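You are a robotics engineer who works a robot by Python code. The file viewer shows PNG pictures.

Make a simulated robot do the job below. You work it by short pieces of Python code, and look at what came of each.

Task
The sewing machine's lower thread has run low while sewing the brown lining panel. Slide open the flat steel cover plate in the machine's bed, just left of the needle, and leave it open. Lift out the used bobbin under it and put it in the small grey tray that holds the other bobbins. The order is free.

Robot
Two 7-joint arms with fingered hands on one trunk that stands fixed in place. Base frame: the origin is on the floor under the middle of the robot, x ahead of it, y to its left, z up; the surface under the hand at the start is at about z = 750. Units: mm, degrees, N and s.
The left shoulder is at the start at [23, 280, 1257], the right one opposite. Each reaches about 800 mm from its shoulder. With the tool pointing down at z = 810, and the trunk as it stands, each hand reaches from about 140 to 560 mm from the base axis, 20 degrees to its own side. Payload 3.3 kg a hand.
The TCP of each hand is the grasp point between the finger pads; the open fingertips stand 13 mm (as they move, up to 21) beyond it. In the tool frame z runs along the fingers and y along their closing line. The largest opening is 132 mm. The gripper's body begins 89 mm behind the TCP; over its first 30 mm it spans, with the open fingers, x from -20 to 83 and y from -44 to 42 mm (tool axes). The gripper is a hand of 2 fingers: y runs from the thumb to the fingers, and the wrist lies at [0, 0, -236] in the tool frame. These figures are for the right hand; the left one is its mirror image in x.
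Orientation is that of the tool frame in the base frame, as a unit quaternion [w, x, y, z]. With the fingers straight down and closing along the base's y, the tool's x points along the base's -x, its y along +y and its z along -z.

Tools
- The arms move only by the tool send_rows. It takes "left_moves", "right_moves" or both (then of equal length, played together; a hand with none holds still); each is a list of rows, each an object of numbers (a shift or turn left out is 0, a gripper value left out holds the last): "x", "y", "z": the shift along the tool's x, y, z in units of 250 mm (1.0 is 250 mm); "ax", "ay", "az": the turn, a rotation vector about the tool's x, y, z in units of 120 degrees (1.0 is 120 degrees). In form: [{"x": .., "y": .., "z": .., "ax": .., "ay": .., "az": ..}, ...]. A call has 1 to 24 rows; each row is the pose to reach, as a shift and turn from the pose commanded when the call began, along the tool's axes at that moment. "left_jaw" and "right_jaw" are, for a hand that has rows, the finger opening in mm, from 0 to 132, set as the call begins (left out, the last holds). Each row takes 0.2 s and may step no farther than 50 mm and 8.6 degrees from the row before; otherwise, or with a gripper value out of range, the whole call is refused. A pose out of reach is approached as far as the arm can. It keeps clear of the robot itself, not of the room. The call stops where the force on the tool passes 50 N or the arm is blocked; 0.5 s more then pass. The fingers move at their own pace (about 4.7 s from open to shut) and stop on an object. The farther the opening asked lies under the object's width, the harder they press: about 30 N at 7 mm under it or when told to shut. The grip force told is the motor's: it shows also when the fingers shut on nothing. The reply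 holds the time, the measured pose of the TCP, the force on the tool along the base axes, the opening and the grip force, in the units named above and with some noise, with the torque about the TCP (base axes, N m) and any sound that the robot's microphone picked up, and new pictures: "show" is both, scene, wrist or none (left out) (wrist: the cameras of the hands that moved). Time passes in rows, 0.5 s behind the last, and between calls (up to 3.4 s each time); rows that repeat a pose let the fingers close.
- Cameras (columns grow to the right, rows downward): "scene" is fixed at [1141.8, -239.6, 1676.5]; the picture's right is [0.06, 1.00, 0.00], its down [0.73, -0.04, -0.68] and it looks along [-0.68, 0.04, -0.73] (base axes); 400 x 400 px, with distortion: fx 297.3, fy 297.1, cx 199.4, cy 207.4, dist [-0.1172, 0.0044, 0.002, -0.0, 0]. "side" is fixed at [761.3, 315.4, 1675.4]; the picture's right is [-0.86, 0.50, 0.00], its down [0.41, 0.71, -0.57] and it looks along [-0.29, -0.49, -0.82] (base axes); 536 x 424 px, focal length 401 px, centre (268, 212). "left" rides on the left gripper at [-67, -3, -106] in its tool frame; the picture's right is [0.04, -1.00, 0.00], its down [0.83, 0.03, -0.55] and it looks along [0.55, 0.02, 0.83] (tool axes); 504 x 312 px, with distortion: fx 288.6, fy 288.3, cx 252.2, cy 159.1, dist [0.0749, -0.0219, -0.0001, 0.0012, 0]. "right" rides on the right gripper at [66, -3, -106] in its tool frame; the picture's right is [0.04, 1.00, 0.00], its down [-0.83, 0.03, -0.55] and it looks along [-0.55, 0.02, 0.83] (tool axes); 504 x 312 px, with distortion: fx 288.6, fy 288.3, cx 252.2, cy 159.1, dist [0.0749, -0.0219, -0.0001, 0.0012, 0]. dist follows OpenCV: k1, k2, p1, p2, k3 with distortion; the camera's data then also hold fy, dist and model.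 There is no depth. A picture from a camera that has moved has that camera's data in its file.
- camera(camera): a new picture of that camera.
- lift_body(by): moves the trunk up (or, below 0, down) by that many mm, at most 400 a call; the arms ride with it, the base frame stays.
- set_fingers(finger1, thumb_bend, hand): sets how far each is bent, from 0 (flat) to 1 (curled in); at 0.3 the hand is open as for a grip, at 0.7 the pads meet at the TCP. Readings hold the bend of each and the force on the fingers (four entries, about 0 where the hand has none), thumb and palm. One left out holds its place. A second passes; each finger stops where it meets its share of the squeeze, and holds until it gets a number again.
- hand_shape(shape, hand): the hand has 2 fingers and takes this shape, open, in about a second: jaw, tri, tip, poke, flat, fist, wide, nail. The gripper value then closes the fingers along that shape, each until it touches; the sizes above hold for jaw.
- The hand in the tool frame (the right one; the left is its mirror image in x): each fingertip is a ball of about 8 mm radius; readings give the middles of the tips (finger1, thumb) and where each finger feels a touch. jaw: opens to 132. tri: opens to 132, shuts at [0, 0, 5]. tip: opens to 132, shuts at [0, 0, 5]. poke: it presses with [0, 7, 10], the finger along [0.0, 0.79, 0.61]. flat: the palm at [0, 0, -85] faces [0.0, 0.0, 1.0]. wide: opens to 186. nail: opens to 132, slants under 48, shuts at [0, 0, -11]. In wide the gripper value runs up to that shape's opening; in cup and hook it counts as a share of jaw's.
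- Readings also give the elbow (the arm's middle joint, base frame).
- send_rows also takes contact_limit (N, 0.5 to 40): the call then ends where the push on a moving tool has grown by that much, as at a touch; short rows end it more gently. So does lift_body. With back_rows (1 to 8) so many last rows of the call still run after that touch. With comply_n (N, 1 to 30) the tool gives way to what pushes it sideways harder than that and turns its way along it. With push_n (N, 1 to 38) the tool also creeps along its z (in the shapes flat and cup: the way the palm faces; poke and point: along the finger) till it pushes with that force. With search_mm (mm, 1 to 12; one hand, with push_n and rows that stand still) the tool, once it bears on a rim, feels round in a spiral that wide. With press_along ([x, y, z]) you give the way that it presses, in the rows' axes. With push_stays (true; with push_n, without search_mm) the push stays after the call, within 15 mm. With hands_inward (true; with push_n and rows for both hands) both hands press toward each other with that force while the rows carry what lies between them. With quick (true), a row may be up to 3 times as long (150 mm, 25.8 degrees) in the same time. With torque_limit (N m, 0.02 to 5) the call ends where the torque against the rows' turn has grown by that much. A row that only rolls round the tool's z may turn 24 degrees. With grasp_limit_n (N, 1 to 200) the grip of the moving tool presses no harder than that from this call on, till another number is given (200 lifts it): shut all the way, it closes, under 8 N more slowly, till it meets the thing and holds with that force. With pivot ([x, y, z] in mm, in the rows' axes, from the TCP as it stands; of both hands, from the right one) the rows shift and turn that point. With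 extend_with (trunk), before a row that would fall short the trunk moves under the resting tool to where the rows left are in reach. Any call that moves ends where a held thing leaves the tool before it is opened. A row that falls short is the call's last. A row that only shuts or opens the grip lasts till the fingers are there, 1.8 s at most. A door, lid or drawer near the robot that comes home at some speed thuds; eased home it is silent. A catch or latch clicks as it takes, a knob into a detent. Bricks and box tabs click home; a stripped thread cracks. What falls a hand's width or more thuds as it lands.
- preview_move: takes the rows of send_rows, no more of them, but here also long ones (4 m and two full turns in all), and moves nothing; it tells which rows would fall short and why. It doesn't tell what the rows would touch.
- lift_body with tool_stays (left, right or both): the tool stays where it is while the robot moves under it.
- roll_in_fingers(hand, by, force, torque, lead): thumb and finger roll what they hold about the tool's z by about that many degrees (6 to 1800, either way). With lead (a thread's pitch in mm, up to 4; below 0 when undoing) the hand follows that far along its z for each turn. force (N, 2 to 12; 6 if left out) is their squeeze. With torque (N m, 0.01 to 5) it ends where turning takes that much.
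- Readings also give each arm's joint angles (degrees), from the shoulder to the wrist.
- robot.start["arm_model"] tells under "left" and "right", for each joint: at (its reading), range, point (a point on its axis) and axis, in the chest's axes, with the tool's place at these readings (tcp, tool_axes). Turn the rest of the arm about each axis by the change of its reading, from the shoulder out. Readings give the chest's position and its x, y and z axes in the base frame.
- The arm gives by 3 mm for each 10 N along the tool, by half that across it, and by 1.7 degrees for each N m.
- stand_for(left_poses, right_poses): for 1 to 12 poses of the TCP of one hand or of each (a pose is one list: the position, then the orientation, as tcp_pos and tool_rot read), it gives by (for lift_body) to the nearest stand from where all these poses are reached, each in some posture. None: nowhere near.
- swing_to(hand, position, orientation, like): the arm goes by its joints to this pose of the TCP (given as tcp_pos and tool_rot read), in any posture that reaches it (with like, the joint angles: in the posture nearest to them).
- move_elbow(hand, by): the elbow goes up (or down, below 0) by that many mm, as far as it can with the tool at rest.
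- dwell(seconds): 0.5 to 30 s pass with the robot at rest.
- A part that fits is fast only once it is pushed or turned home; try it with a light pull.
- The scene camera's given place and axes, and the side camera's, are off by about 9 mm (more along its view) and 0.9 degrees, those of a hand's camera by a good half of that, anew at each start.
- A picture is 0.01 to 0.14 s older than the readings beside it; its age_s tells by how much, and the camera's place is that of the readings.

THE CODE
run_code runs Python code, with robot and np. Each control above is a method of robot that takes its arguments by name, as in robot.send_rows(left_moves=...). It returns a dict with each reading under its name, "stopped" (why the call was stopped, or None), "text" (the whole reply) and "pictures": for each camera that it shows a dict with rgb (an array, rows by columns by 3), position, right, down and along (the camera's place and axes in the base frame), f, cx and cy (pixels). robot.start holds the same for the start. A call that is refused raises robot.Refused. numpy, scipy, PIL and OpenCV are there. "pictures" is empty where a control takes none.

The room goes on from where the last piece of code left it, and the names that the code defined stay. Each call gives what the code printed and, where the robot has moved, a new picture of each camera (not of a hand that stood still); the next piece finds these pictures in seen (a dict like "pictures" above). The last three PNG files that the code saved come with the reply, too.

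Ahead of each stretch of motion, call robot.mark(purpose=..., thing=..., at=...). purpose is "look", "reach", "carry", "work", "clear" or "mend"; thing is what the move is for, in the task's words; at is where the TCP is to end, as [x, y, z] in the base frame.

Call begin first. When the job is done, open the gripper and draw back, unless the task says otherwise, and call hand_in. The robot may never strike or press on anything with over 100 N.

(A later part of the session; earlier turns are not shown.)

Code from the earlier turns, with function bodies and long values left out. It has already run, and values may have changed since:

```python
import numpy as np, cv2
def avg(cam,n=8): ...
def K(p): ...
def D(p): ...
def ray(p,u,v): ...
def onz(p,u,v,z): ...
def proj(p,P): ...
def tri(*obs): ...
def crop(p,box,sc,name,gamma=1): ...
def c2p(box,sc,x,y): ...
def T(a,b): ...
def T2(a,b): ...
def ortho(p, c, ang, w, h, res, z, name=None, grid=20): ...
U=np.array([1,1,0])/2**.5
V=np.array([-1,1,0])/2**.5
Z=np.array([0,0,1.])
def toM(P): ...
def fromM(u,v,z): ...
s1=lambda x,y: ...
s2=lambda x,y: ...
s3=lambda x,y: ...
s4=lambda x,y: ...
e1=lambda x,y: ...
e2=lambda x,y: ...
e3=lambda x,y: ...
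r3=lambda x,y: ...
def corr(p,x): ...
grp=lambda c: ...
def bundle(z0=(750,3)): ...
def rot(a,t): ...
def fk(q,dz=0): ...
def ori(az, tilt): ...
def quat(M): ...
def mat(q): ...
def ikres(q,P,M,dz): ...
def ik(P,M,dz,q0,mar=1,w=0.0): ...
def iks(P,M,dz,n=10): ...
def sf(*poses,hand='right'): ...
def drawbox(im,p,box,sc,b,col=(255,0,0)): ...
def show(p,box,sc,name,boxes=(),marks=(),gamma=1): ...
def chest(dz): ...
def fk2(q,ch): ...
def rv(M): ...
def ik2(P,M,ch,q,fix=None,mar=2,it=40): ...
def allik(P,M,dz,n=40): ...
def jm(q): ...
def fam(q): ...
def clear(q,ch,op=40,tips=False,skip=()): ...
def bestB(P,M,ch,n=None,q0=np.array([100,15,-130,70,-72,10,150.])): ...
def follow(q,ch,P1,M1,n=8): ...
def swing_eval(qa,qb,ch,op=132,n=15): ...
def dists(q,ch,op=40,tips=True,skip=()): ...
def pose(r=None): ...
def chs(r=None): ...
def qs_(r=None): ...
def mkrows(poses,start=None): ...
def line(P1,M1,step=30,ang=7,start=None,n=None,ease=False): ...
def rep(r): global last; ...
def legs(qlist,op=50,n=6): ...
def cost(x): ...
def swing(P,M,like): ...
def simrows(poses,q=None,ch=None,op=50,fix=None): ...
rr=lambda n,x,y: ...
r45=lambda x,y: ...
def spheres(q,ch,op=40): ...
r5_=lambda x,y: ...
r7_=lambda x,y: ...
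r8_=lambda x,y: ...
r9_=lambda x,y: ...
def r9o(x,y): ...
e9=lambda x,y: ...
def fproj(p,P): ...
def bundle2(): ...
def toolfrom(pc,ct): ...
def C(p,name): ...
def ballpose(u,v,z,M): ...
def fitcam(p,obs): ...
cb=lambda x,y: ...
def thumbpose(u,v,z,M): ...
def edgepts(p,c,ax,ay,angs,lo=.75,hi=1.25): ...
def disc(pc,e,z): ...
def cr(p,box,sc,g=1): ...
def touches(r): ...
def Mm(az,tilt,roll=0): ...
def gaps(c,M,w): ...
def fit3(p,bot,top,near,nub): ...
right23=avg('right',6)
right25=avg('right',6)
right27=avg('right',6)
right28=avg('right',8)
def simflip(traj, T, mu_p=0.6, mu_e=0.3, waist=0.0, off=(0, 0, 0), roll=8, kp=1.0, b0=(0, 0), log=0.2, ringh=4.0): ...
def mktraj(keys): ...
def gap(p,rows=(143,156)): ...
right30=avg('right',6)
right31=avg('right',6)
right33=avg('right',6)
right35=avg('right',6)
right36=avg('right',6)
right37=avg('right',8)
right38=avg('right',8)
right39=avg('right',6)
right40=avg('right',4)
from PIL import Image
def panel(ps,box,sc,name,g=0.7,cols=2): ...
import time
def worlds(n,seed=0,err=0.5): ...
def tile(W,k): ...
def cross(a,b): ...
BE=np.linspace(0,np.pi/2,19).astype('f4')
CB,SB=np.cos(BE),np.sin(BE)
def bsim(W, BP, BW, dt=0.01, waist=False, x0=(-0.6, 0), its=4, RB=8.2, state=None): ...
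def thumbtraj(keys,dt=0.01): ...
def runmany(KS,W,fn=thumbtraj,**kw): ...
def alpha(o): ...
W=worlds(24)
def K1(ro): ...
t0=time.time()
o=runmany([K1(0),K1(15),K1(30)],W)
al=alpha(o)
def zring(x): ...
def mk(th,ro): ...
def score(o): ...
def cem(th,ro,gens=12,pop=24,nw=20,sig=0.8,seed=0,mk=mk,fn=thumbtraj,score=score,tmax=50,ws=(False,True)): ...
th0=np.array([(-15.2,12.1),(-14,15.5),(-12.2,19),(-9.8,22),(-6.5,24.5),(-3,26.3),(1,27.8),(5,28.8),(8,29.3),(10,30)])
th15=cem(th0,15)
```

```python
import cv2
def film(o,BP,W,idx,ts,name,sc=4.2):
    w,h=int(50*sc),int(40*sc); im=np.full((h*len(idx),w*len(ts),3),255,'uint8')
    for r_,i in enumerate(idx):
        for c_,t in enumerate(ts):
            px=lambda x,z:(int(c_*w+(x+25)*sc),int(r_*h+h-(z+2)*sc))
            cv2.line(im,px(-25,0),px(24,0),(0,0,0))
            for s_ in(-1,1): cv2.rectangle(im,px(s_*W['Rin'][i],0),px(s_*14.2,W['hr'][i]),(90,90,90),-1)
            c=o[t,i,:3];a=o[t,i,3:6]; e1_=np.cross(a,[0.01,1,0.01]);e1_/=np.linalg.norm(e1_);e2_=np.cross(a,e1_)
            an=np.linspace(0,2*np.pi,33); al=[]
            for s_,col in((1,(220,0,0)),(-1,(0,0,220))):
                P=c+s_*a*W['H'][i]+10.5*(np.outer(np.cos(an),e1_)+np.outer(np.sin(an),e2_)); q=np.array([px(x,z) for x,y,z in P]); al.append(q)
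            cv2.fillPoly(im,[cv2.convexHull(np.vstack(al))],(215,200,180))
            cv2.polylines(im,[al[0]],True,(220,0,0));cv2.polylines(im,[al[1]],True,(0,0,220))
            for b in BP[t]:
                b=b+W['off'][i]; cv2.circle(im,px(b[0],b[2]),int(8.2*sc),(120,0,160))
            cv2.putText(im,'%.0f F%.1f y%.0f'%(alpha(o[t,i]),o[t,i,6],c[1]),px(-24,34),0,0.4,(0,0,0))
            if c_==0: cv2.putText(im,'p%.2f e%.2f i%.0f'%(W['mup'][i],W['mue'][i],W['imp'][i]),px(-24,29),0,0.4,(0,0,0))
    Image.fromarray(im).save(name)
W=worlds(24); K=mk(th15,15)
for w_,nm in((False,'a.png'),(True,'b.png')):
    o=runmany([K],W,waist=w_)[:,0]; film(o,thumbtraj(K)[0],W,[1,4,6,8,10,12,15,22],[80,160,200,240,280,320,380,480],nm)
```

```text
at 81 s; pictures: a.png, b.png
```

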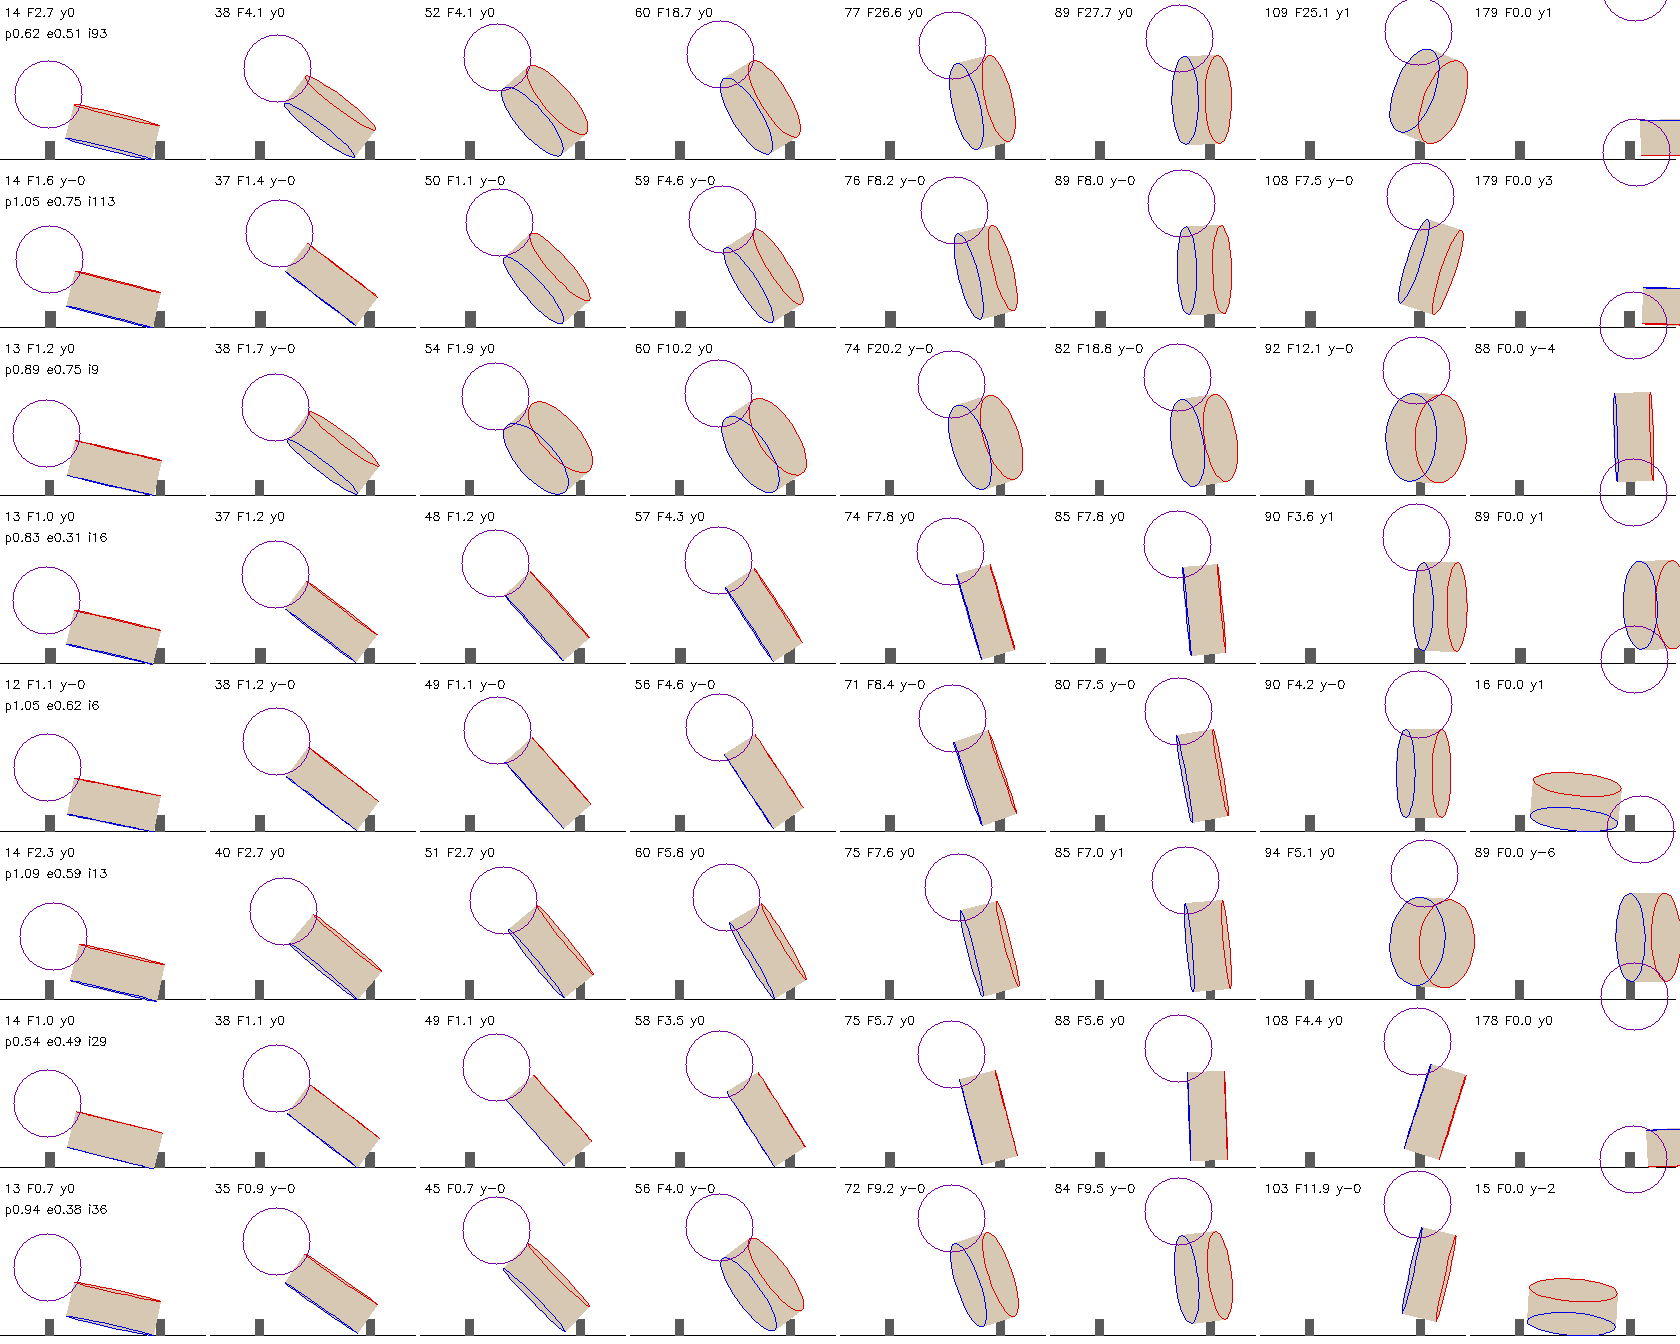

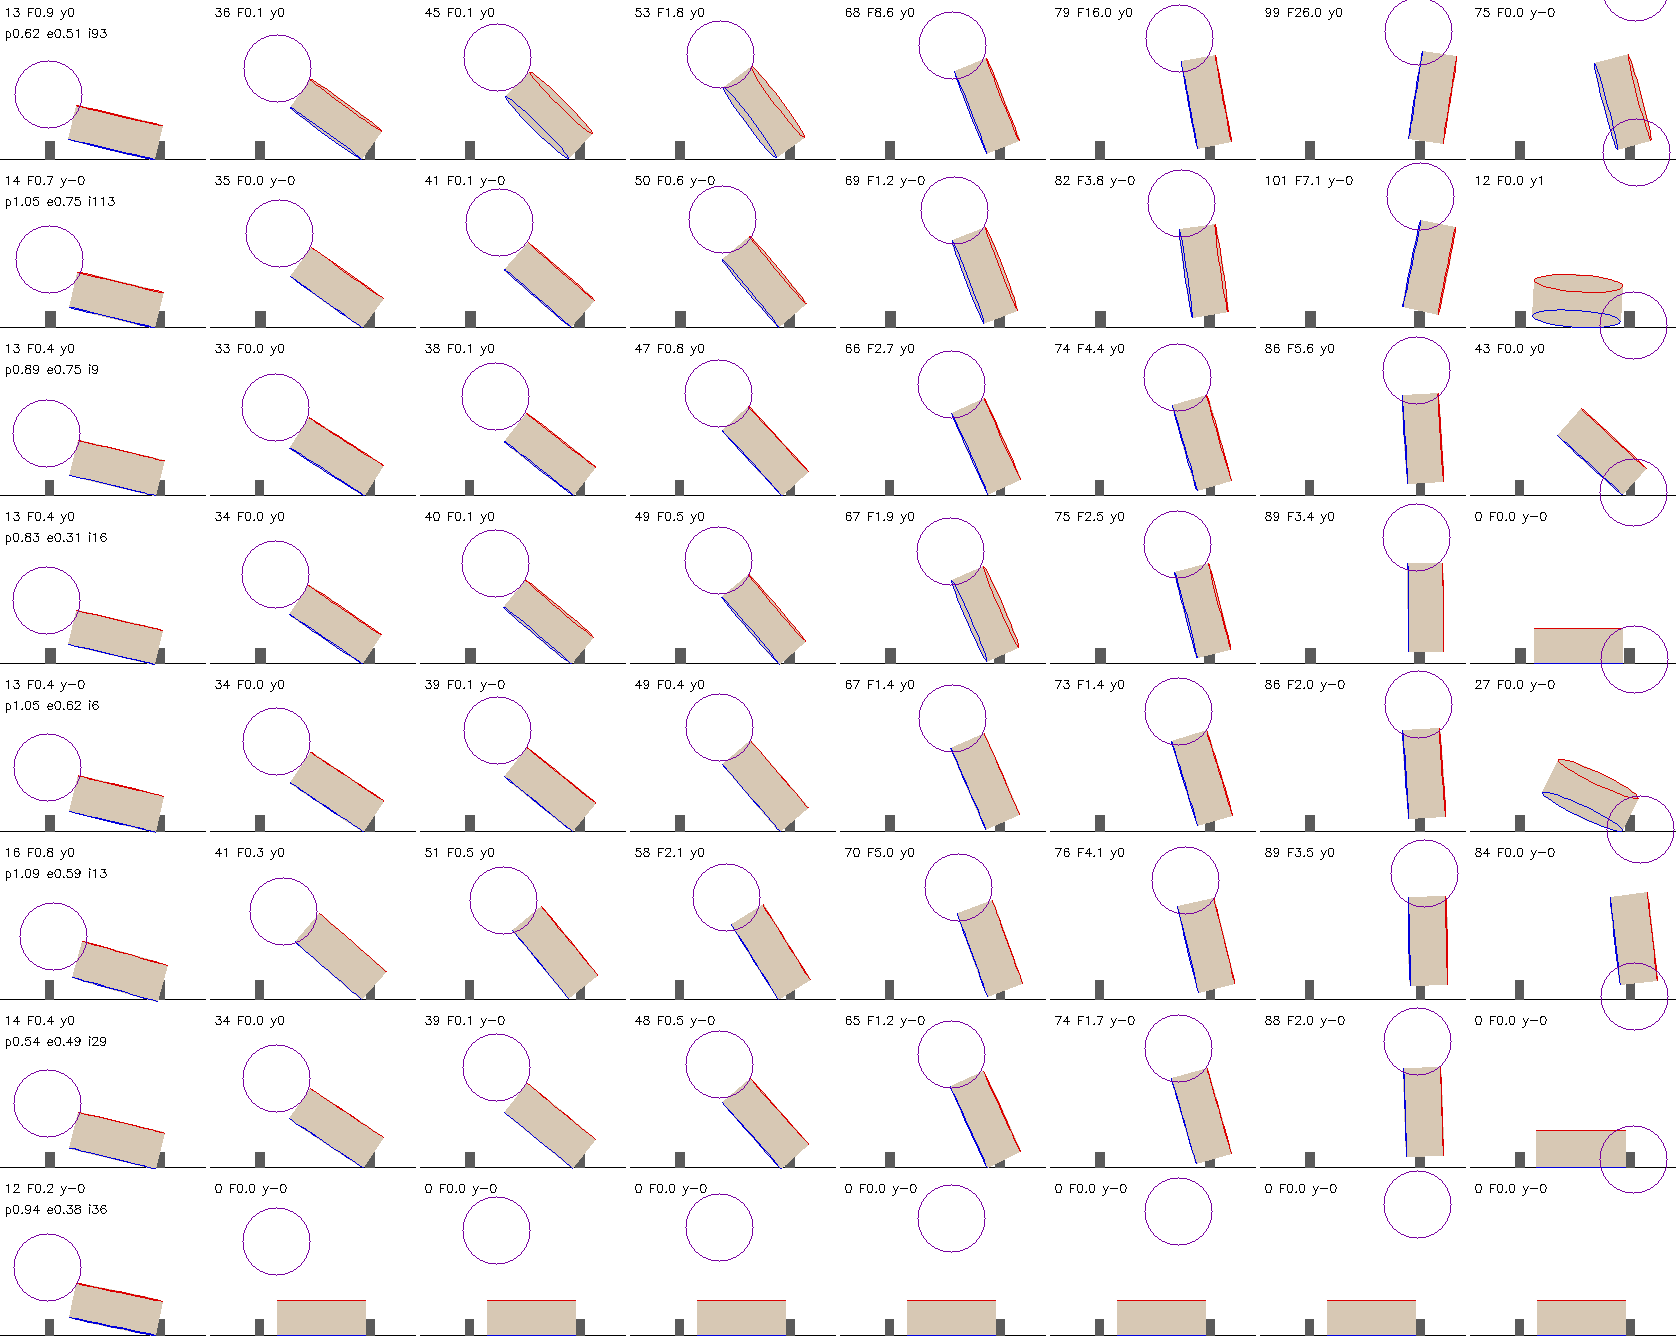

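```python
def twotraj(keys,dt=0.01):
    k=np.array(keys,float); ts=np.arange(0,k[-1,0],dt)
    x,z,S,ro=[np.interp(ts,k[:,0],k[:,i]) for i in(1,2,3,4)]; r=np.radians(ro)
    BP=np.stack([np.stack([x,0*x,z],-1),np.stack([x+S*np.cos(r),0*x,z+S*np.sin(r)],-1)],1); BW=np.stack([0*x,-np.gradient(r,dt),0*x],-1)
    return BP,BW
def mk2(th,ro):
    S=th[0,0]+20; p=th[1:]
    K=[(0,p[0,0],18.5,S,ro)]
    for i,(x,z) in enumerate(p): K.append((0.4*(i+1),x,max(z,12.2),S,ro))
    t,x,z,_,_=K[-1]; S2=21.5; x2=x+(S-S2)/2
    K+=[(t+0.6,x,z,S,ro),(t+1.1,x2,z,S2,ro),(t+1.5,x2,z,S2,ro),(t+2.1,x2,z+12,S2,ro),(t+2.4,x2,z+12,S2,ro)]
    return K
def score2(o):
    al=alpha(o[-1]); ok=(np.abs(al-90)<25)&(o[-1,...,2]>15); mx=alpha(o).max(0); F=o[:200,...,6].max(0)
    return ok*1.0+0.4*np.minimum(mx,70)/70-0.01*np.maximum(F-8,0),ok,F
th=np.array([(12,0),(-12,15.2),(-14.5,14.8),(-16,14),(-17,13),(-17.8,12.2)],float)
W=worlds(24); K=mk2(th,0)
for w_,nm in((False,'a.png'),(True,'b.png')):
    o=runmany([K],W,fn=twotraj,waist=w_)[:,0]; film(o,twotraj(K)[0],W,[1,4,6,8,10,12,15,22],[80,120,160,200,260,290,340,430],nm)
    al=alpha(o)
    for i in range(24): print(np.round([W['mup'][i],W['mue'][i],W['imp'][i]],2),al[[40,80,120,160,200,260,310,430],i].round(),o[:200,i,6].max().round(1))
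    print(score2(o)[1].mean())
```

```text
[0.91 0.69 2.94] [ 1.  8. 10.  1.  0.  0.  0.  0.] 2.0
[ 0.62  0.51 92.54] [ 1. 12. 12. 11.  9. 10. 16. 54.] 8.5
[ 0.43  1.   75.03] [0. 0. 0. 0. 0. 0. 0. 0.] 1.3
[0.41 0.98 6.02] [ 1. 12. 14. 11. 12. 12. 20. 51.] 4.3
[  1.05   0.75 113.24] [ 1. 21. 34. 41. 45. 44. 47. 82.] 1.2
[1.13 0.72 2.62] [ 3. 15. 28. 28. 25. 21. 23. 45.] 5.1
[0.89 0.75 9.4 ] [ 2. 18. 26. 27. 26. 23. 26. 51.] 12.9
[0.98 0.51 4.  ] [ 1. 13. 19. 20. 16. 14. 21. 46.] 7.1
[ 0.83  0.31 15.91] [ 2. 24. 44. 56. 51. 51. 81. 90.] 1.2
[ 1.15  0.78 78.28] [ 2. 12. 12. 10.  9.  9. 16. 51.] 10.0
[1.05 0.62 5.79] [ 2. 15. 23. 26. 25. 22. 26. 46.] 5.0
[0.4  0.45 2.54] [ 1. 12. 20. 28. 31. 52. 90. 90.] 9.7
[ 1.09  0.59 12.89] [ 3. 14. 19. 25. 28. 28. 31. 36.] 2.7
[0.43 0.91 4.99] [ 1. 15. 20. 24. 25. 23. 25. 32.] 4.2
[0.98 0.95 3.04] [ 1. 11. 11. 11. 14. 16. 23. 50.] 4.9
[ 0.54  0.49 28.95] [ 3. 18. 32. 32. 32. 32. 43. 55.] 5.2
[1.09 0.66 7.91] [ 1. 13. 17. 22. 26. 24. 26. 35.] 4.6
[ 0.83  0.46 44.16] [ 2. 20. 40. 43. 56. 55. 78. 88.] 1.2
[0.64 0.68 5.01] [ 1. 16. 22. 27. 28. 27. 26. 37.] 7.6
[  0.74   0.47 153.2 ] [ 1. 11. 11. 10.  8.  8. 16. 41.] 6.5
[ 0.42  0.51 10.75] [ 1. 14. 16.  6.  6.  6. 14. 50.] 4.7
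[0.5  0.91 3.25] [ 2. 13. 26. 26. 24. 21. 25. 46.] 3.7
[ 0.94  0.38 36.24] [ 1. 19. 41. 49. 51. 50. 78. 89.] 0.6
[  0.92   0.7  143.  ] [ 2. 14. 27. 34. 33. 33. 42. 75.] 4.7
0.25
[0.91 0.69 2.94] [ 1.  8. 15. 25. 27. 22. 26.  0.] 2.0
[ 0.62  0.51 92.54] [ 1. 20. 31. 35. 43. 41. 44. 86.] 8.8
[ 0.43  1.   75.03] [0. 0. 0. 0. 0. 0. 0. 0.] 1.3
[0.41 0.98 6.02] [ 1. 11. 12. 10. 11. 14. 24.  0.] 4.4
[  1.05   0.75 113.24] [ 1. 18. 29. 37. 41. 39. 39. 54.] 4.7
[1.13 0.72 2.62] [ 3. 17. 28. 32. 37. 49. 89. 90.] 3.5
[0.89 0.75 9.4 ] [ 2. 18. 28. 32. 35. 41. 85. 90.] 9.0
[0.98 0.51 4.  ] [ 1. 13. 20. 26. 20. 16. 24.  0.] 6.8
[ 0.83  0.31 15.91] [ 2. 19. 30. 38. 58. 60. 81. 90.] 2.2
[ 1.15  0.78 78.28] [ 2. 18. 29. 36. 39. 39. 45. 82.] 2.2
[1.05 0.62 5.79] [ 2. 16. 25. 29. 30. 35. 59. 90.] 4.6
[0.4  0.45 2.54] [ 1. 11. 17.  9. 12. 16. 24.  0.] 8.7
[ 1.09  0.59 12.89] [ 4. 16. 22. 27. 33. 34. 45. 90.] 2.9
[0.43 0.91 4.99] [ 1. 15. 23. 28. 29. 31. 26.  0.] 4.4
[0.98 0.95 3.04] [ 1. 11. 17. 18. 19. 19. 26.  0.] 2.7
[ 0.54  0.49 28.95] [ 3. 20. 30. 37. 42. 44. 84. 90.] 2.3
[1.09 0.66 7.91] [ 1. 13. 19. 23. 27. 26. 26.  0.] 5.2
[ 0.83  0.46 44.16] [ 2. 19. 30. 37. 46. 46. 55. 87.] 2.2
[0.64 0.68 5.01] [ 1. 16. 23. 28. 31. 38. 87. 90.] 7.7
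[  0.74   0.47 153.2 ] [ 1. 17. 28. 36. 47. 45. 49. 83.] 2.0
[ 0.42  0.51 10.75] [ 1. 15. 22. 27. 31. 33. 85. 90.] 8.2
[0.5  0.91 3.25] [ 2. 13. 26. 27. 27. 27. 27.  0.] 2.3
[ 0.94  0.38 36.24] [ 1. 18. 29. 37. 42. 39. 46. 87.] 4.9
[  0.92   0.7  143.  ] [ 2. 19. 30. 35. 38. 37. 44. 75.] 3.5
0.5833333333333334
at 81 s; pictures: a.png, b.png
```

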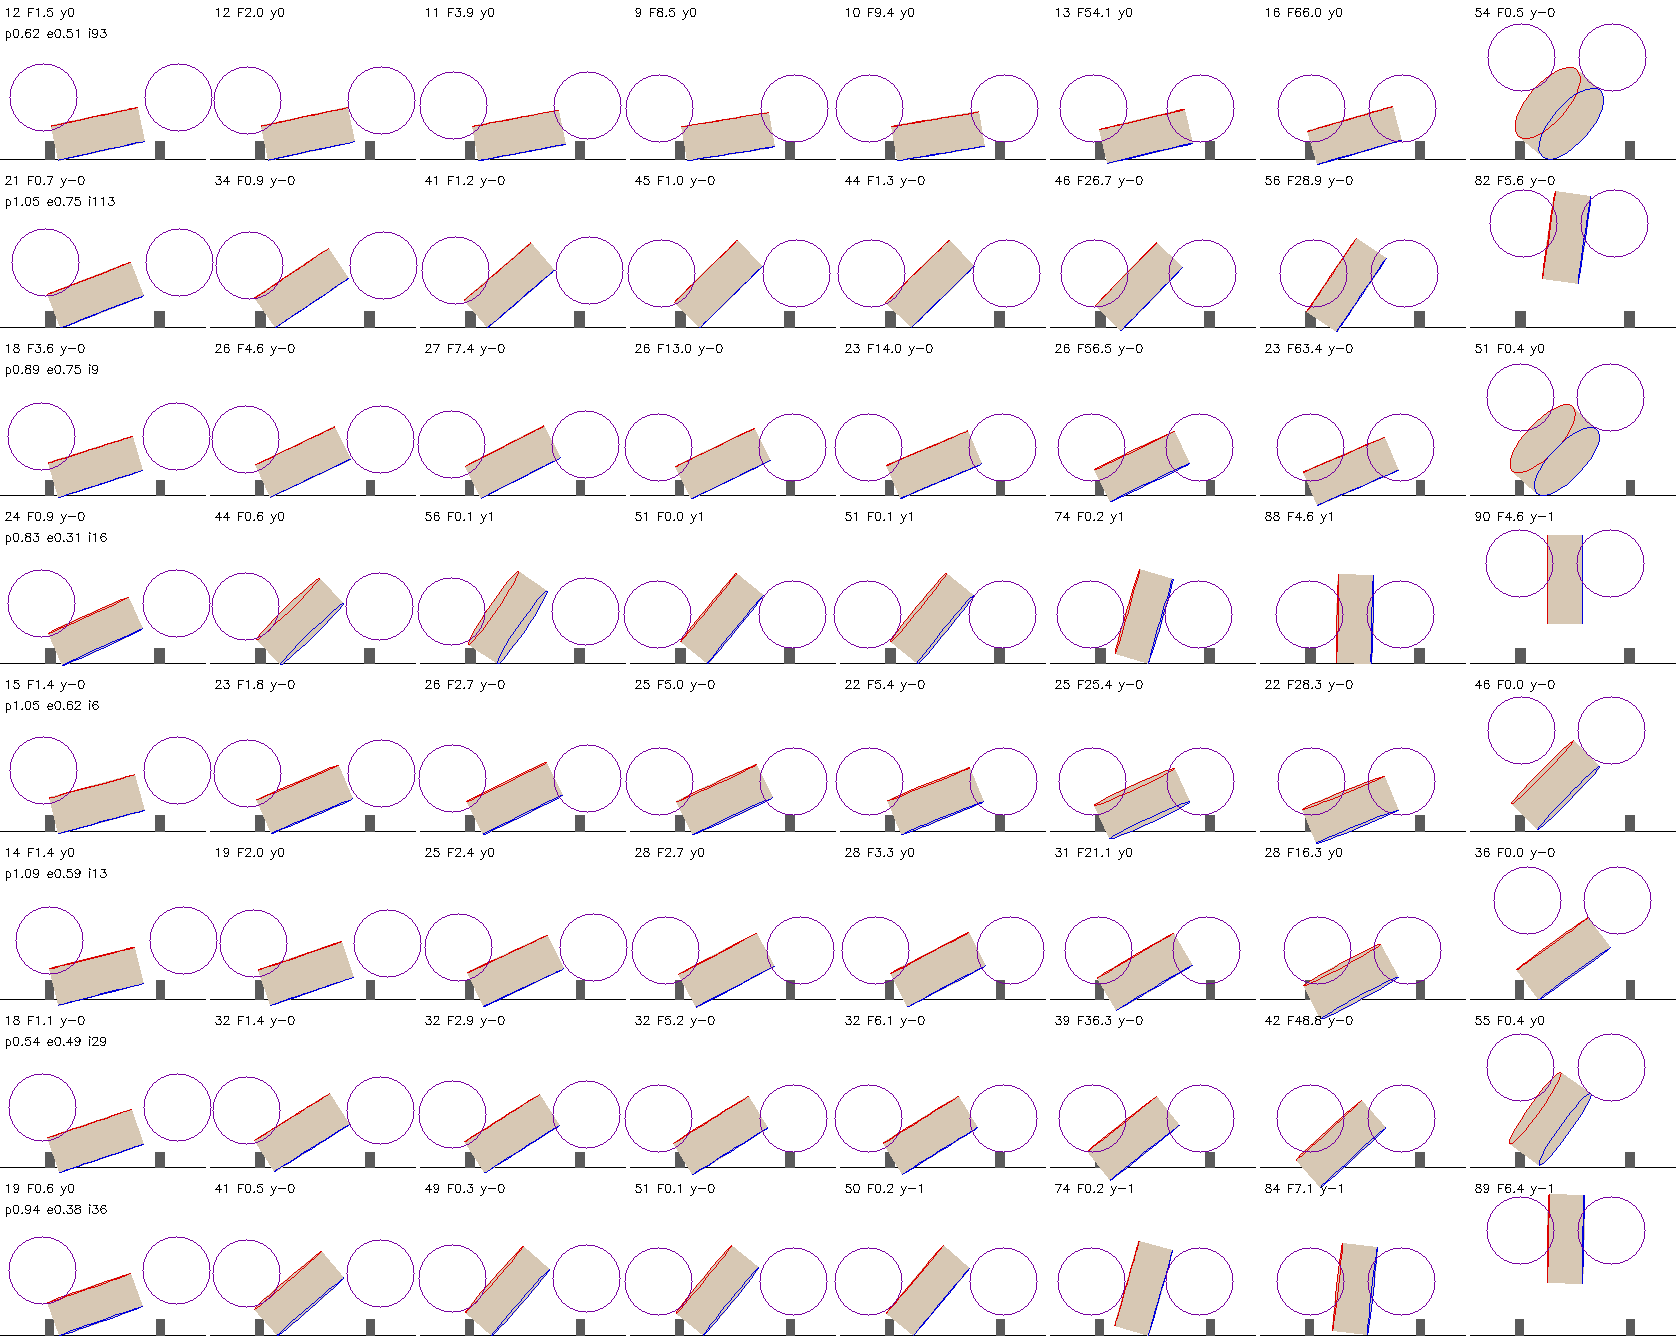

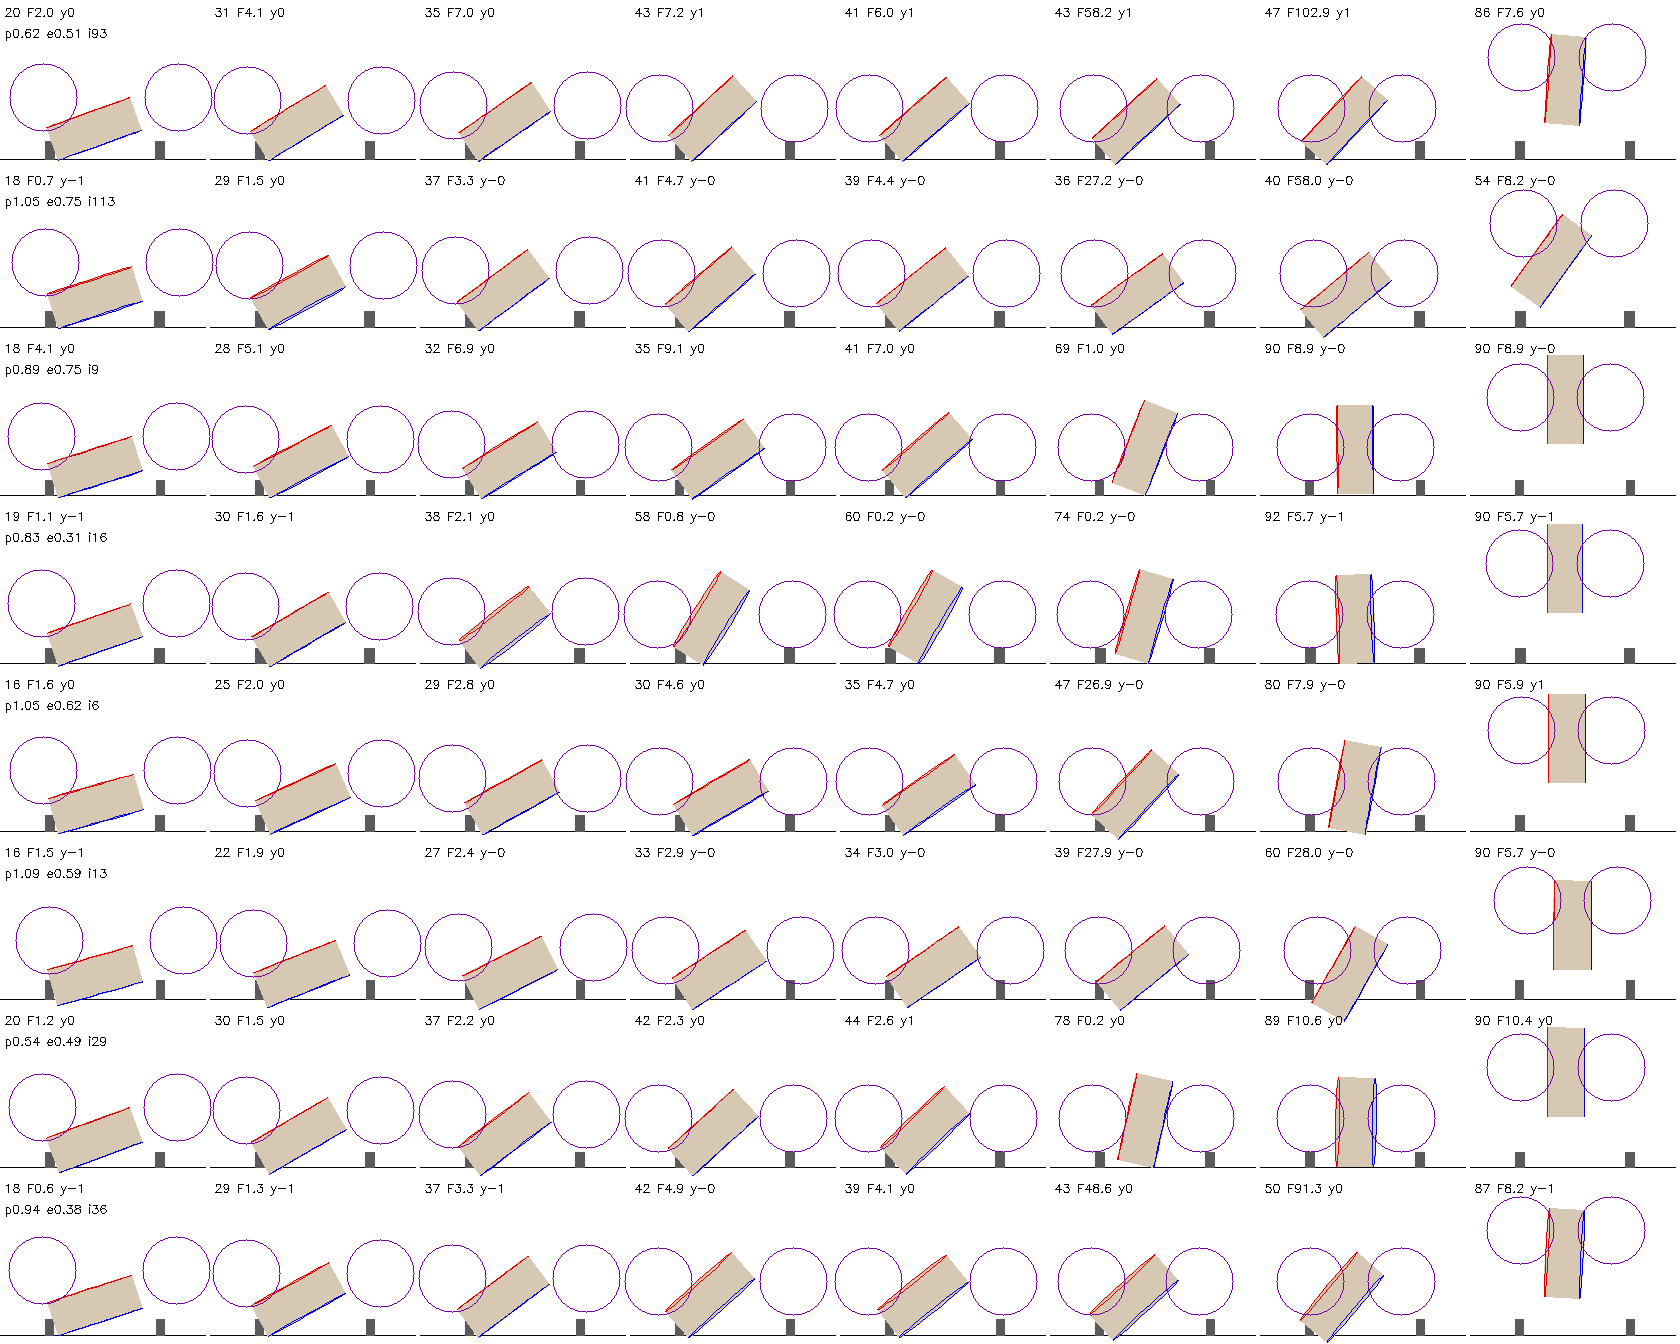

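```python
from scipy.spatial.transform import Rotation as Rot
RC=np.array([-16.4,8.3])
def Mr(az,tilt,ro):
    # ro>0: finger side higher; turn about the horizontal lean direction
    hh=np.array([np.cos(np.radians(az)),np.sin(np.radians(az)),0]); M=ori(az,tilt)
    Rr=Rot.from_rotvec(-hh*np.radians(ro)).as_matrix(); return Rr@M
print(Mr(85,21.5,10)[:,1])
B2M=np.array([U,V,Z])
def room(x,z,S,ro,az=85,tilt=21.5,lat=0):
    M=B2M@Mr(az,tilt,ro); ex=(B2M@ori(az,tilt))[:,1]; hh=np.array([-ex[1],ex[0],0])
    ct_=np.r_[RC,0]+ex*x+hh*lat+[0,0,z]; cf=ct_+M[:,1]*S; out=[]
    for c,sl in((ct_,-24),(cf,42)):
        d=-M[:,2]*np.cos(np.radians(sl))+M[:,1]*np.sin(np.radians(sl)); s=np.linspace(0,20,21); P=c+s[:,None]*d; rr=8.2+np.minimum(s,6)*0.08
        for (ax,lim,sg,top) in((0,10,1,14.7),(0,-36.8,-1,13),(1,34,1,13),(1,-16.3,-1,13),(1,39,1,16),(1,-21.5,-1,14.7),(0,-40,-1,14.7)):
            dd=np.hypot(np.maximum(sg*(lim-P[:,ax]),0),np.maximum(P[:,2]-top,0))-rr; out.append(dd.min())
    return np.array(out).reshape(2,7)
print(room(-18.2,11.5,35,0).round(1))
for az in(75,80,85,90):
  print(az)
  for a in[(-12,15.2,35,0),(-12,15.2,35,5),(-12,15.2,37,8),(-16,14,35,0),(-16,14,37,3),(-18,12.2,35,0),(-19.5,12.2,37,0),(-18,12.2,35,5)]:
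    r=room(*a,az=az); print(a,r.min(1).round(1),r.argmin(1))
```

```text
[ 0.98106026 -0.08583165  0.17364818]
[[29.5  0.3  0.5 30.3  3.2 35.5  3.3]
 [ 0.6 23.  30.4  1.2 35.4  5.1 26.2]]
75
(-12, 15.2, 35, 0) [ 5.5 -3.1] [2 3]
(-12, 15.2, 35, 5) [ 5.  -1.1] [2 3]
(-12, 15.2, 37, 8) [ 4.7 -0.2] [2 3]
(-16, 14, 35, 0) [ 2.  -1.2] [2 3]
(-16, 14, 37, 3) [ 1.7 -1.2] [2 3]
(-18, 12.2, 35, 0) [-0.5 -0.8] [2 3]
(-19.5, 12.2, 37, 0) [-1.5 -1.2] [2 3]
(-18, 12.2, 35, 5) [-0.9  1.4] [2 3]
80
(-12, 15.2, 35, 0) [ 5.5 -2.2] [1 3]
(-12, 15.2, 35, 5) [ 5.5 -0.3] [2 3]
(-12, 15.2, 37, 8) [5.1 0.4] [2 3]
(-16, 14, 35, 0) [ 2.6 -0.2] [2 3]
(-16, 14, 37, 3) [ 2.3 -0.3] [2 3]
(-18, 12.2, 35, 0) [0.2 0.2] [2 3]
(-19.5, 12.2, 37, 0) [-0.8 -0.1] [2 3]
(-18, 12.2, 35, 5) [-0.3  2.3] [2 3]
85
(-12, 15.2, 35, 0) [ 4.7 -1.1] [1 3]
(-12, 15.2, 35, 5) [4.7 0.6] [1 3]
(-12, 15.2, 37, 8) [4.7 1.1] [1 3]
(-16, 14, 35, 0) [2.  0.9] [1 3]
(-16, 14, 37, 3) [2.  0.7] [1 3]
(-18, 12.2, 35, 0) [0.5 1. ] [1 0]
(-19.5, 12.2, 37, 0) [-0.5  0.8] [1 0]
(-18, 12.2, 35, 5) [0.4 3.2] [1 3]
90
(-12, 15.2, 35, 0) [ 3.9 -1. ] [1 0]
(-12, 15.2, 35, 5) [3.9 1.6] [1 0]
(-12, 15.2, 37, 8) [3.9 2.1] [1 3]
(-16, 14, 35, 0) [0.9 0.2] [1 0]
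(-16, 14, 37, 3) [0.9 0.8] [1 0]
(-18, 12.2, 35, 0) [-0.7 -0.1] [1 0]
(-19.5, 12.2, 37, 0) [-1.8 -0.3] [1 0]
(-18, 12.2, 35, 5) [-0.9  2.8] [1 0]
at 81 s; pictures: none, as the robot has not moved
```

```python
from functools import lru_cache
@lru_cache(None)
def _minroll(x,z,S):
    lo,hi=-8,25
    for _ in range(7):
        m=(lo+hi)/2
        ok=room(x,z,S,m)[1].min()>0.7 and z+S*np.sin(np.radians(m))>zring(x+S)+0.2
        if ok: hi=m
        else: lo=m
    return hi
def minroll(x,z,S): return _minroll(round(x*2)/2,round(z*2)/2,round(S*2)/2)
def mk3(th,S):
    p=th.copy(); p[:,0]=np.maximum(p[:,0],-18.8); p[:,1]=np.maximum(p[:,1],zring(p[:,0])+0.3)
    ro=[minroll(x,z,S) for x,z in p]
    K=[(0,p[0,0],18.5,S,ro[0])]
    for i,(x,z) in enumerate(p): K.append((0.4*(i+1),x,z,S,ro[i]))
    t,x,z,_,r=K[-1]; S2=22; x2=x+(S-S2)/2; z2=max(z+1,13.8)
    K+=[(t+0.4,x,z,S,r),(t+1.2,x2,z2,S2,0),(t+1.4,x2,z2,S2,0),(t+1.9,x2,z2+11,S2,0),(t+2.1,x2,z2+11,S2,0)]
    return K
def score3(o):
    al=alpha(o[-1]); ok=(np.abs(al-90)<25)&(o[-1,...,2]>15); mx=alpha(o[-170]); F=o[...,6].max(0)
    return ok*1.0+0.8*np.minimum(mx,65)/65-0.006*np.maximum(F-8,0),ok,F
th=np.array([(-12,15.2),(-14.5,14.8),(-16,14.2),(-17,13.5),(-17.8,12.5)],float)
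th37=cem(th,37,mk=mk3,fn=twotraj,score=score3,sig=0.6,tmax=80,pop=20); print(th37.round(1).tolist())
```

```text
0 [0.43 1.05 0.25 0.12] 5
1 [0.73 1.14 0.47 0.32] 11
2 [1.   1.19 0.61 0.54] 17
3 [1.17 1.29 0.79 0.55] 22
4 [0.94 1.12 0.66 0.38] 27
5 [1.1  1.23 0.7  0.63] 31
6 [1.1  1.17 0.68 0.6 ] 36
7 [1.1  1.19 0.81 0.4 ] 41
8 [1.33 1.43 0.95 0.62] 45
9 [1.38 1.44 0.89 0.8 ] 50
10 [1.24 1.36 0.93 0.56] 55
11 [1.16 1.25 0.82 0.55] 59
[[-11.0, 15.8], [-13.8, 14.3], [-17.9, 11.0], [-18.9, 10.1], [-20.9, 10.2]]
at 81 s; pictures: none, as the robot has not moved
```

```python
W=worlds(40,7); K=mk3(th37,37); print(np.round(K,1))
for w_,nm in((False,'a.png'),(True,'b.png')):
    o=runmany([K],W,fn=twotraj,waist=w_)[:,0]; film(o,twotraj(K)[0],W,range(8),[60,80,100,120,240,270,300,400],nm)
    al=alpha(o)
    for i in range(40): print(np.round([W['mup'][i],W['mue'][i],W['imp'][i]],2),W['off'][i].round(1),al[[40,80,120,160,240,280,320,405],i].round(),o[:,i,6].max().round(1))
    print(score3(o)[1].mean())
```

```text
[[  0.  -11.   18.5  37.    7. ]
 [  0.4 -11.   15.8  37.    7. ]
 [  0.8 -13.8  14.3  37.    6.2]
 [  1.2 -17.9  11.6  37.    2.8]
 [  1.6 -18.8  11.1  37.    1.8]
 [  2.  -18.8  11.1  37.    1.8]
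 [  2.4 -18.8  11.1  37.    1.8]
 [  3.2 -11.3  13.8  22.    0. ]
 [  3.4 -11.3  13.8  22.    0. ]
 [  3.9 -11.3  24.8  22.    0. ]
 [  4.1 -11.3  24.8  22.    0. ]]
[0.9  0.41 4.85] [-0.1  0.1  0.1] [ 1. 13. 50. 52. 44. 51. 86. 90.] 1.4
[  1.12   0.9  143.5 ] [-0.1 -0.   0.1] [ 1. 25. 54. 59. 53. 42. 48. 77.] 38.0
[ 1.02  0.61 25.45] [-0.   0.3  0.9] [ 1. 22. 50. 54. 53. 50. 85. 89.] 11.5
[0.58 0.88 4.59] [ 0.3  0.  -0.8] [ 2. 12. 42. 51. 51. 58. 90. 90.] 2.8
[  0.64   0.71 117.26] [ 0.2 -1.  -0.7] [ 1. 17. 48. 56. 58. 59. 87. 84.] 11.0
[ 1.1   0.79 38.39] [ 0.4  0.4 -0.1] [ 1. 22. 52. 52. 50. 44. 63. 84.] 16.8
[ 0.4   0.27 27.57] [-0.9 -0.2 -0.3] [ 1. 21. 38. 39. 39. 59. 89. 90.] 2.3
[ 1.06  0.63 11.31] [0.3 1.1 0.1] [ 1. 16. 49. 53. 52. 56. 88. 90.] 6.8
[ 1.04  0.61 13.27] [-0.4 -0.6 -0. ] [ 1. 18. 50. 51. 48. 48. 86. 90.] 3.3
[0.77 0.9  6.03] [-0.1 -0.6  0.1] [ 0. 11.  5.  0.  0.  1.  0.  0.] 12.4
[0.64 0.49 2.38] [-0.6  0.6  0.5] [ 1. 16. 51. 36. 36. 57. 90. 90.] 4.5
[  0.62   0.68 113.1 ] [ 0.5 -0.2  0.3] [ 1. 14. 43. 54. 56. 60. 82. 86.] 7.1
[ 0.6   0.25 17.24] [-0.1 -0.2 -0.2] [ 1. 24. 53. 39. 38. 59. 88. 90.] 2.7
[ 0.76  0.51 24.91] [-0.6 -0.7  0.4] [ 1. 19. 49. 51. 50. 47. 84. 90.] 4.6
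[0.8  0.46 8.82] [-0.1  0.1  0.5] [ 0. 18. 47. 51. 36. 45. 79. 90.] 10.9
[ 0.84  0.32 63.63] [-0.9 -0.4  0.1] [ 1. 31. 54. 37. 37. 43. 52. 88.] 28.5
[1.2  0.85 2.25] [ 0.2 -0.2  0.5] [ 0. 12. 35. 43. 40. 48. 89. 90.] 5.0
[ 1.03  0.5  11.1 ] [ 0.1 -0.6 -0.5] [ 1. 16. 50. 55. 53. 58. 88. 90.] 7.6
[0.9  0.98 2.3 ] [ 0.4  0.2 -0.9] [ 1. 11. 41. 50. 37. 57. 90. 90.] 7.3
[1.19 0.67 3.52] [0.7 0.3 0.7] [ 1. 11. 37. 49. 48. 52. 87. 90.] 4.7
[  0.57   0.68 171.92] [-0.2 -0.1 -0.6] [ 1. 19. 50. 59. 61. 60. 88. 86.] 16.2
[ 0.53  0.71 41.36] [ 1.3 -0.1  0.8] [ 0. 10. 37. 46. 44. 39. 47. 87.] 34.7
[ 0.89  0.74 14.37] [-0.3  0.1 -0.8] [ 1. 18. 54. 55. 53. 58. 86. 90.] 10.1
[ 0.44  0.32 22.31] [-0.2  0.5 -0.6] [ 2. 17. 65. 42. 42. 60. 90. 90.] 6.2
[  0.43   0.55 111.34] [ 0.5  0.2 -0.5] [ 1. 15. 48. 61. 60. 59. 88. 88.] 10.4
[0.81 0.39 9.76] [-0.3 -0.2 -0. ] [ 2. 21. 57. 40. 40. 58. 83. 90.] 5.2
[ 0.77  0.52 30.31] [-0.3 -0.4 -0.2] [ 1. 17. 48. 50. 49. 59. 79. 88.] 2.1
[ 1.13  0.28 46.6 ] [-0.5 -0.6 -0. ] [ 1. 27. 54. 37. 37. 44. 55. 83.] 23.3
[ 0.9   0.97 10.28] [ 0.4 -0.8  0. ] [ 1. 16. 41. 44. 45. 44. 70. 90.] 10.0
[ 0.81  0.37 21.84] [-0.3 -0.5  0.4] [ 1. 19. 53. 39. 39. 47. 79. 90.] 16.8
[ 0.8   0.74 67.85] [-0.3  0.7 -0.4] [ 1. 17. 50. 52. 51. 59. 80. 84.] 3.7
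[  0.6    0.44 131.64] [ 0.2 -0.1 -0.4] [ 1. 18. 54. 43. 41. 58. 86. 90.] 5.6
[0.41 0.9  4.01] [ 0.3 -0.1  0.3] [ 1. 13. 38. 50. 50. 59. 89. 90.] 4.1
[  0.55   0.73 147.19] [-0.  -0.5 -0.1] [ 1. 16. 47. 52. 52. 60. 88. 88.] 8.4
[0.95 0.31 2.05] [ 0.   0.5 -0.5] [ 2. 14. 57. 40. 40. 59. 90. 90.] 3.2
[ 0.56  0.88 64.12] [-0.  -0.9  0.3] [ 1. 11. 39. 45. 44. 44. 50. 86.] 56.0
[ 0.7   0.96 83.58] [-0.5 -0.9 -0. ] [ 1. 19. 46. 52. 48. 45. 51. 83.] 23.5
[0.4  0.92 3.75] [ 0.6 -0.8 -0.5] [ 1. 11. 38. 48. 48. 58. 90. 90.] 3.4
[ 1.06  0.66 13.77] [-0.4 -0.6  0.2] [ 1. 19. 48. 50. 48. 48. 83. 90.] 3.2
[ 0.52  0.32 85.42] [-0.4 -0.4  0.3] [0. 1. 0. 0. 0. 0. 0. 0.] 5.6
0.95
[0.9  0.41 4.85] [-0.1  0.1  0.1] [ 1. 14. 40. 56. 48. 53. 86. 90.] 1.9
[  1.12   0.9  143.5 ] [-0.1 -0.   0.1] [ 1. 23. 41. 42. 41. 13. 23.  0.] 28.7
[ 1.02  0.61 25.45] [-0.   0.3  0.9] [ 1. 20. 41. 44. 41. 19. 28.  0.] 32.2
[0.58 0.88 4.59] [ 0.3  0.  -0.8] [ 2. 14. 39. 52. 53. 58. 87. 90.] 3.4
[  0.64   0.71 117.26] [ 0.2 -1.  -0.7] [ 1. 22. 35. 37. 38. 11. 20.  0.] 24.1
[ 1.1   0.79 38.39] [ 0.4  0.4 -0.1] [ 1. 21. 38. 42. 40. 16. 27.  0.] 14.2
[ 0.4   0.27 27.57] [-0.9 -0.2 -0.3] [ 1. 22. 60. 40. 40. 59. 89. 90.] 5.0
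[ 1.06  0.63 11.31] [0.3 1.1 0.1] [ 1. 18. 40. 44. 52. 59. 80. 90.] 8.4
[ 1.04  0.61 13.27] [-0.4 -0.6 -0. ] [ 1. 20. 42. 48. 54. 53. 84. 90.] 4.1
[0.77 0.9  6.03] [-0.1 -0.6  0.1] [ 0. 17. 39. 41. 25. 19. 26.  0.] 30.6
[0.64 0.49 2.38] [-0.6  0.6  0.5] [ 1. 17. 45. 56. 38. 58. 89. 90.] 5.8
[  0.62   0.68 113.1 ] [ 0.5 -0.2  0.3] [ 1. 21. 33. 35. 34.  6.  2.  0.] 15.9
[ 0.6   0.25 17.24] [-0.1 -0.2 -0.2] [ 1. 20. 58. 41. 40. 59. 88. 90.] 6.3
[ 0.76  0.51 24.91] [-0.6 -0.7  0.4] [ 1. 21. 41. 54. 57. 59. 83. 89.] 3.8
[0.8  0.46 8.82] [-0.1  0.1  0.5] [ 0. 18. 41. 49. 55. 57. 86. 90.] 6.0
[ 0.84  0.32 63.63] [-0.9 -0.4  0.1] [ 1. 22. 55. 58. 59. 60. 79. 88.] 6.3
[1.2  0.85 2.25] [ 0.2 -0.2  0.5] [ 0. 13. 38. 45. 41. 50. 89. 90.] 6.2
[ 1.03  0.5  11.1 ] [ 0.1 -0.6 -0.5] [ 1. 19. 41. 53. 56. 58. 86. 90.] 11.3
[0.9  0.98 2.3 ] [ 0.4  0.2 -0.9] [ 1. 10. 43. 50. 38. 57. 90. 90.] 7.8
[1.19 0.67 3.52] [0.7 0.3 0.7] [ 1. 11. 36. 49. 50. 52. 87. 90.] 6.1
[  0.57   0.68 171.92] [-0.2 -0.1 -0.6] [ 1. 23. 38. 40. 40. 11. 19.  0.] 37.8
[ 0.53  0.71 41.36] [ 1.3 -0.1  0.8] [ 0. 18. 30. 33. 32.  1.  0.  0.] 11.0
[ 0.89  0.74 14.37] [-0.3  0.1 -0.8] [ 1. 21. 44. 48. 49. 58. 82. 90.] 12.7
[ 0.44  0.32 22.31] [-0.2  0.5 -0.6] [ 2. 21. 51. 44. 44. 60. 90. 90.] 8.3
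[  0.43   0.55 111.34] [ 0.5  0.2 -0.5] [ 1. 21. 35. 37. 36.  0.  0.  0.] 23.1
[0.81 0.39 9.76] [-0.3 -0.2 -0. ] [ 2. 20. 45. 54. 60. 59. 83. 90.] 6.8
[ 0.77  0.52 30.31] [-0.3 -0.4 -0.2] [ 1. 21. 36. 47. 51. 58. 80. 88.] 2.6
[ 1.13  0.28 46.6 ] [-0.5 -0.6 -0. ] [ 1. 22. 48. 53. 57. 58. 74. 87.] 5.5
[ 0.9   0.97 10.28] [ 0.4 -0.8  0. ] [ 1. 17. 39. 46. 48. 43. 67. 90.] 15.5
[ 0.81  0.37 21.84] [-0.3 -0.5  0.4] [ 1. 20. 45. 50. 55. 60. 81. 89.] 9.9
[ 0.8   0.74 67.85] [-0.3  0.7 -0.4] [ 1. 22. 35. 38. 39. 18. 29.  0.] 10.4
[  0.6    0.44 131.64] [ 0.2 -0.1 -0.4] [ 1. 23. 36. 51. 53. 58. 84. 89.] 7.0
[0.41 0.9  4.01] [ 0.3 -0.1  0.3] [ 1. 13. 39. 52. 51. 59. 89. 90.] 5.2
[  0.55   0.73 147.19] [-0.  -0.5 -0.1] [ 1. 21. 33. 34. 34.  9. 18.  0.] 19.1
[0.95 0.31 2.05] [ 0.   0.5 -0.5] [ 2. 13. 57. 42. 42. 59. 90. 90.] 4.1
[ 0.56  0.88 64.12] [-0.  -0.9  0.3] [ 1. 22. 33. 35. 35. 13. 22.  0.] 20.7
[ 0.7   0.96 83.58] [-0.5 -0.9 -0. ] [ 1. 21. 37. 40. 41. 20. 32.  0.] 7.1
[0.4  0.92 3.75] [ 0.6 -0.8 -0.5] [ 1. 12. 39. 51. 49. 58. 90. 90.] 3.8
[ 1.06  0.66 13.77] [-0.4 -0.6  0.2] [ 1. 21. 41. 43. 47. 48. 83. 90.] 7.0
[ 0.52  0.32 85.42] [-0.4 -0.4  0.3] [0. 1. 0. 0. 0. 0. 0. 0.] 6.0
0.65
at 81 s; pictures: a.png, b.png
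```

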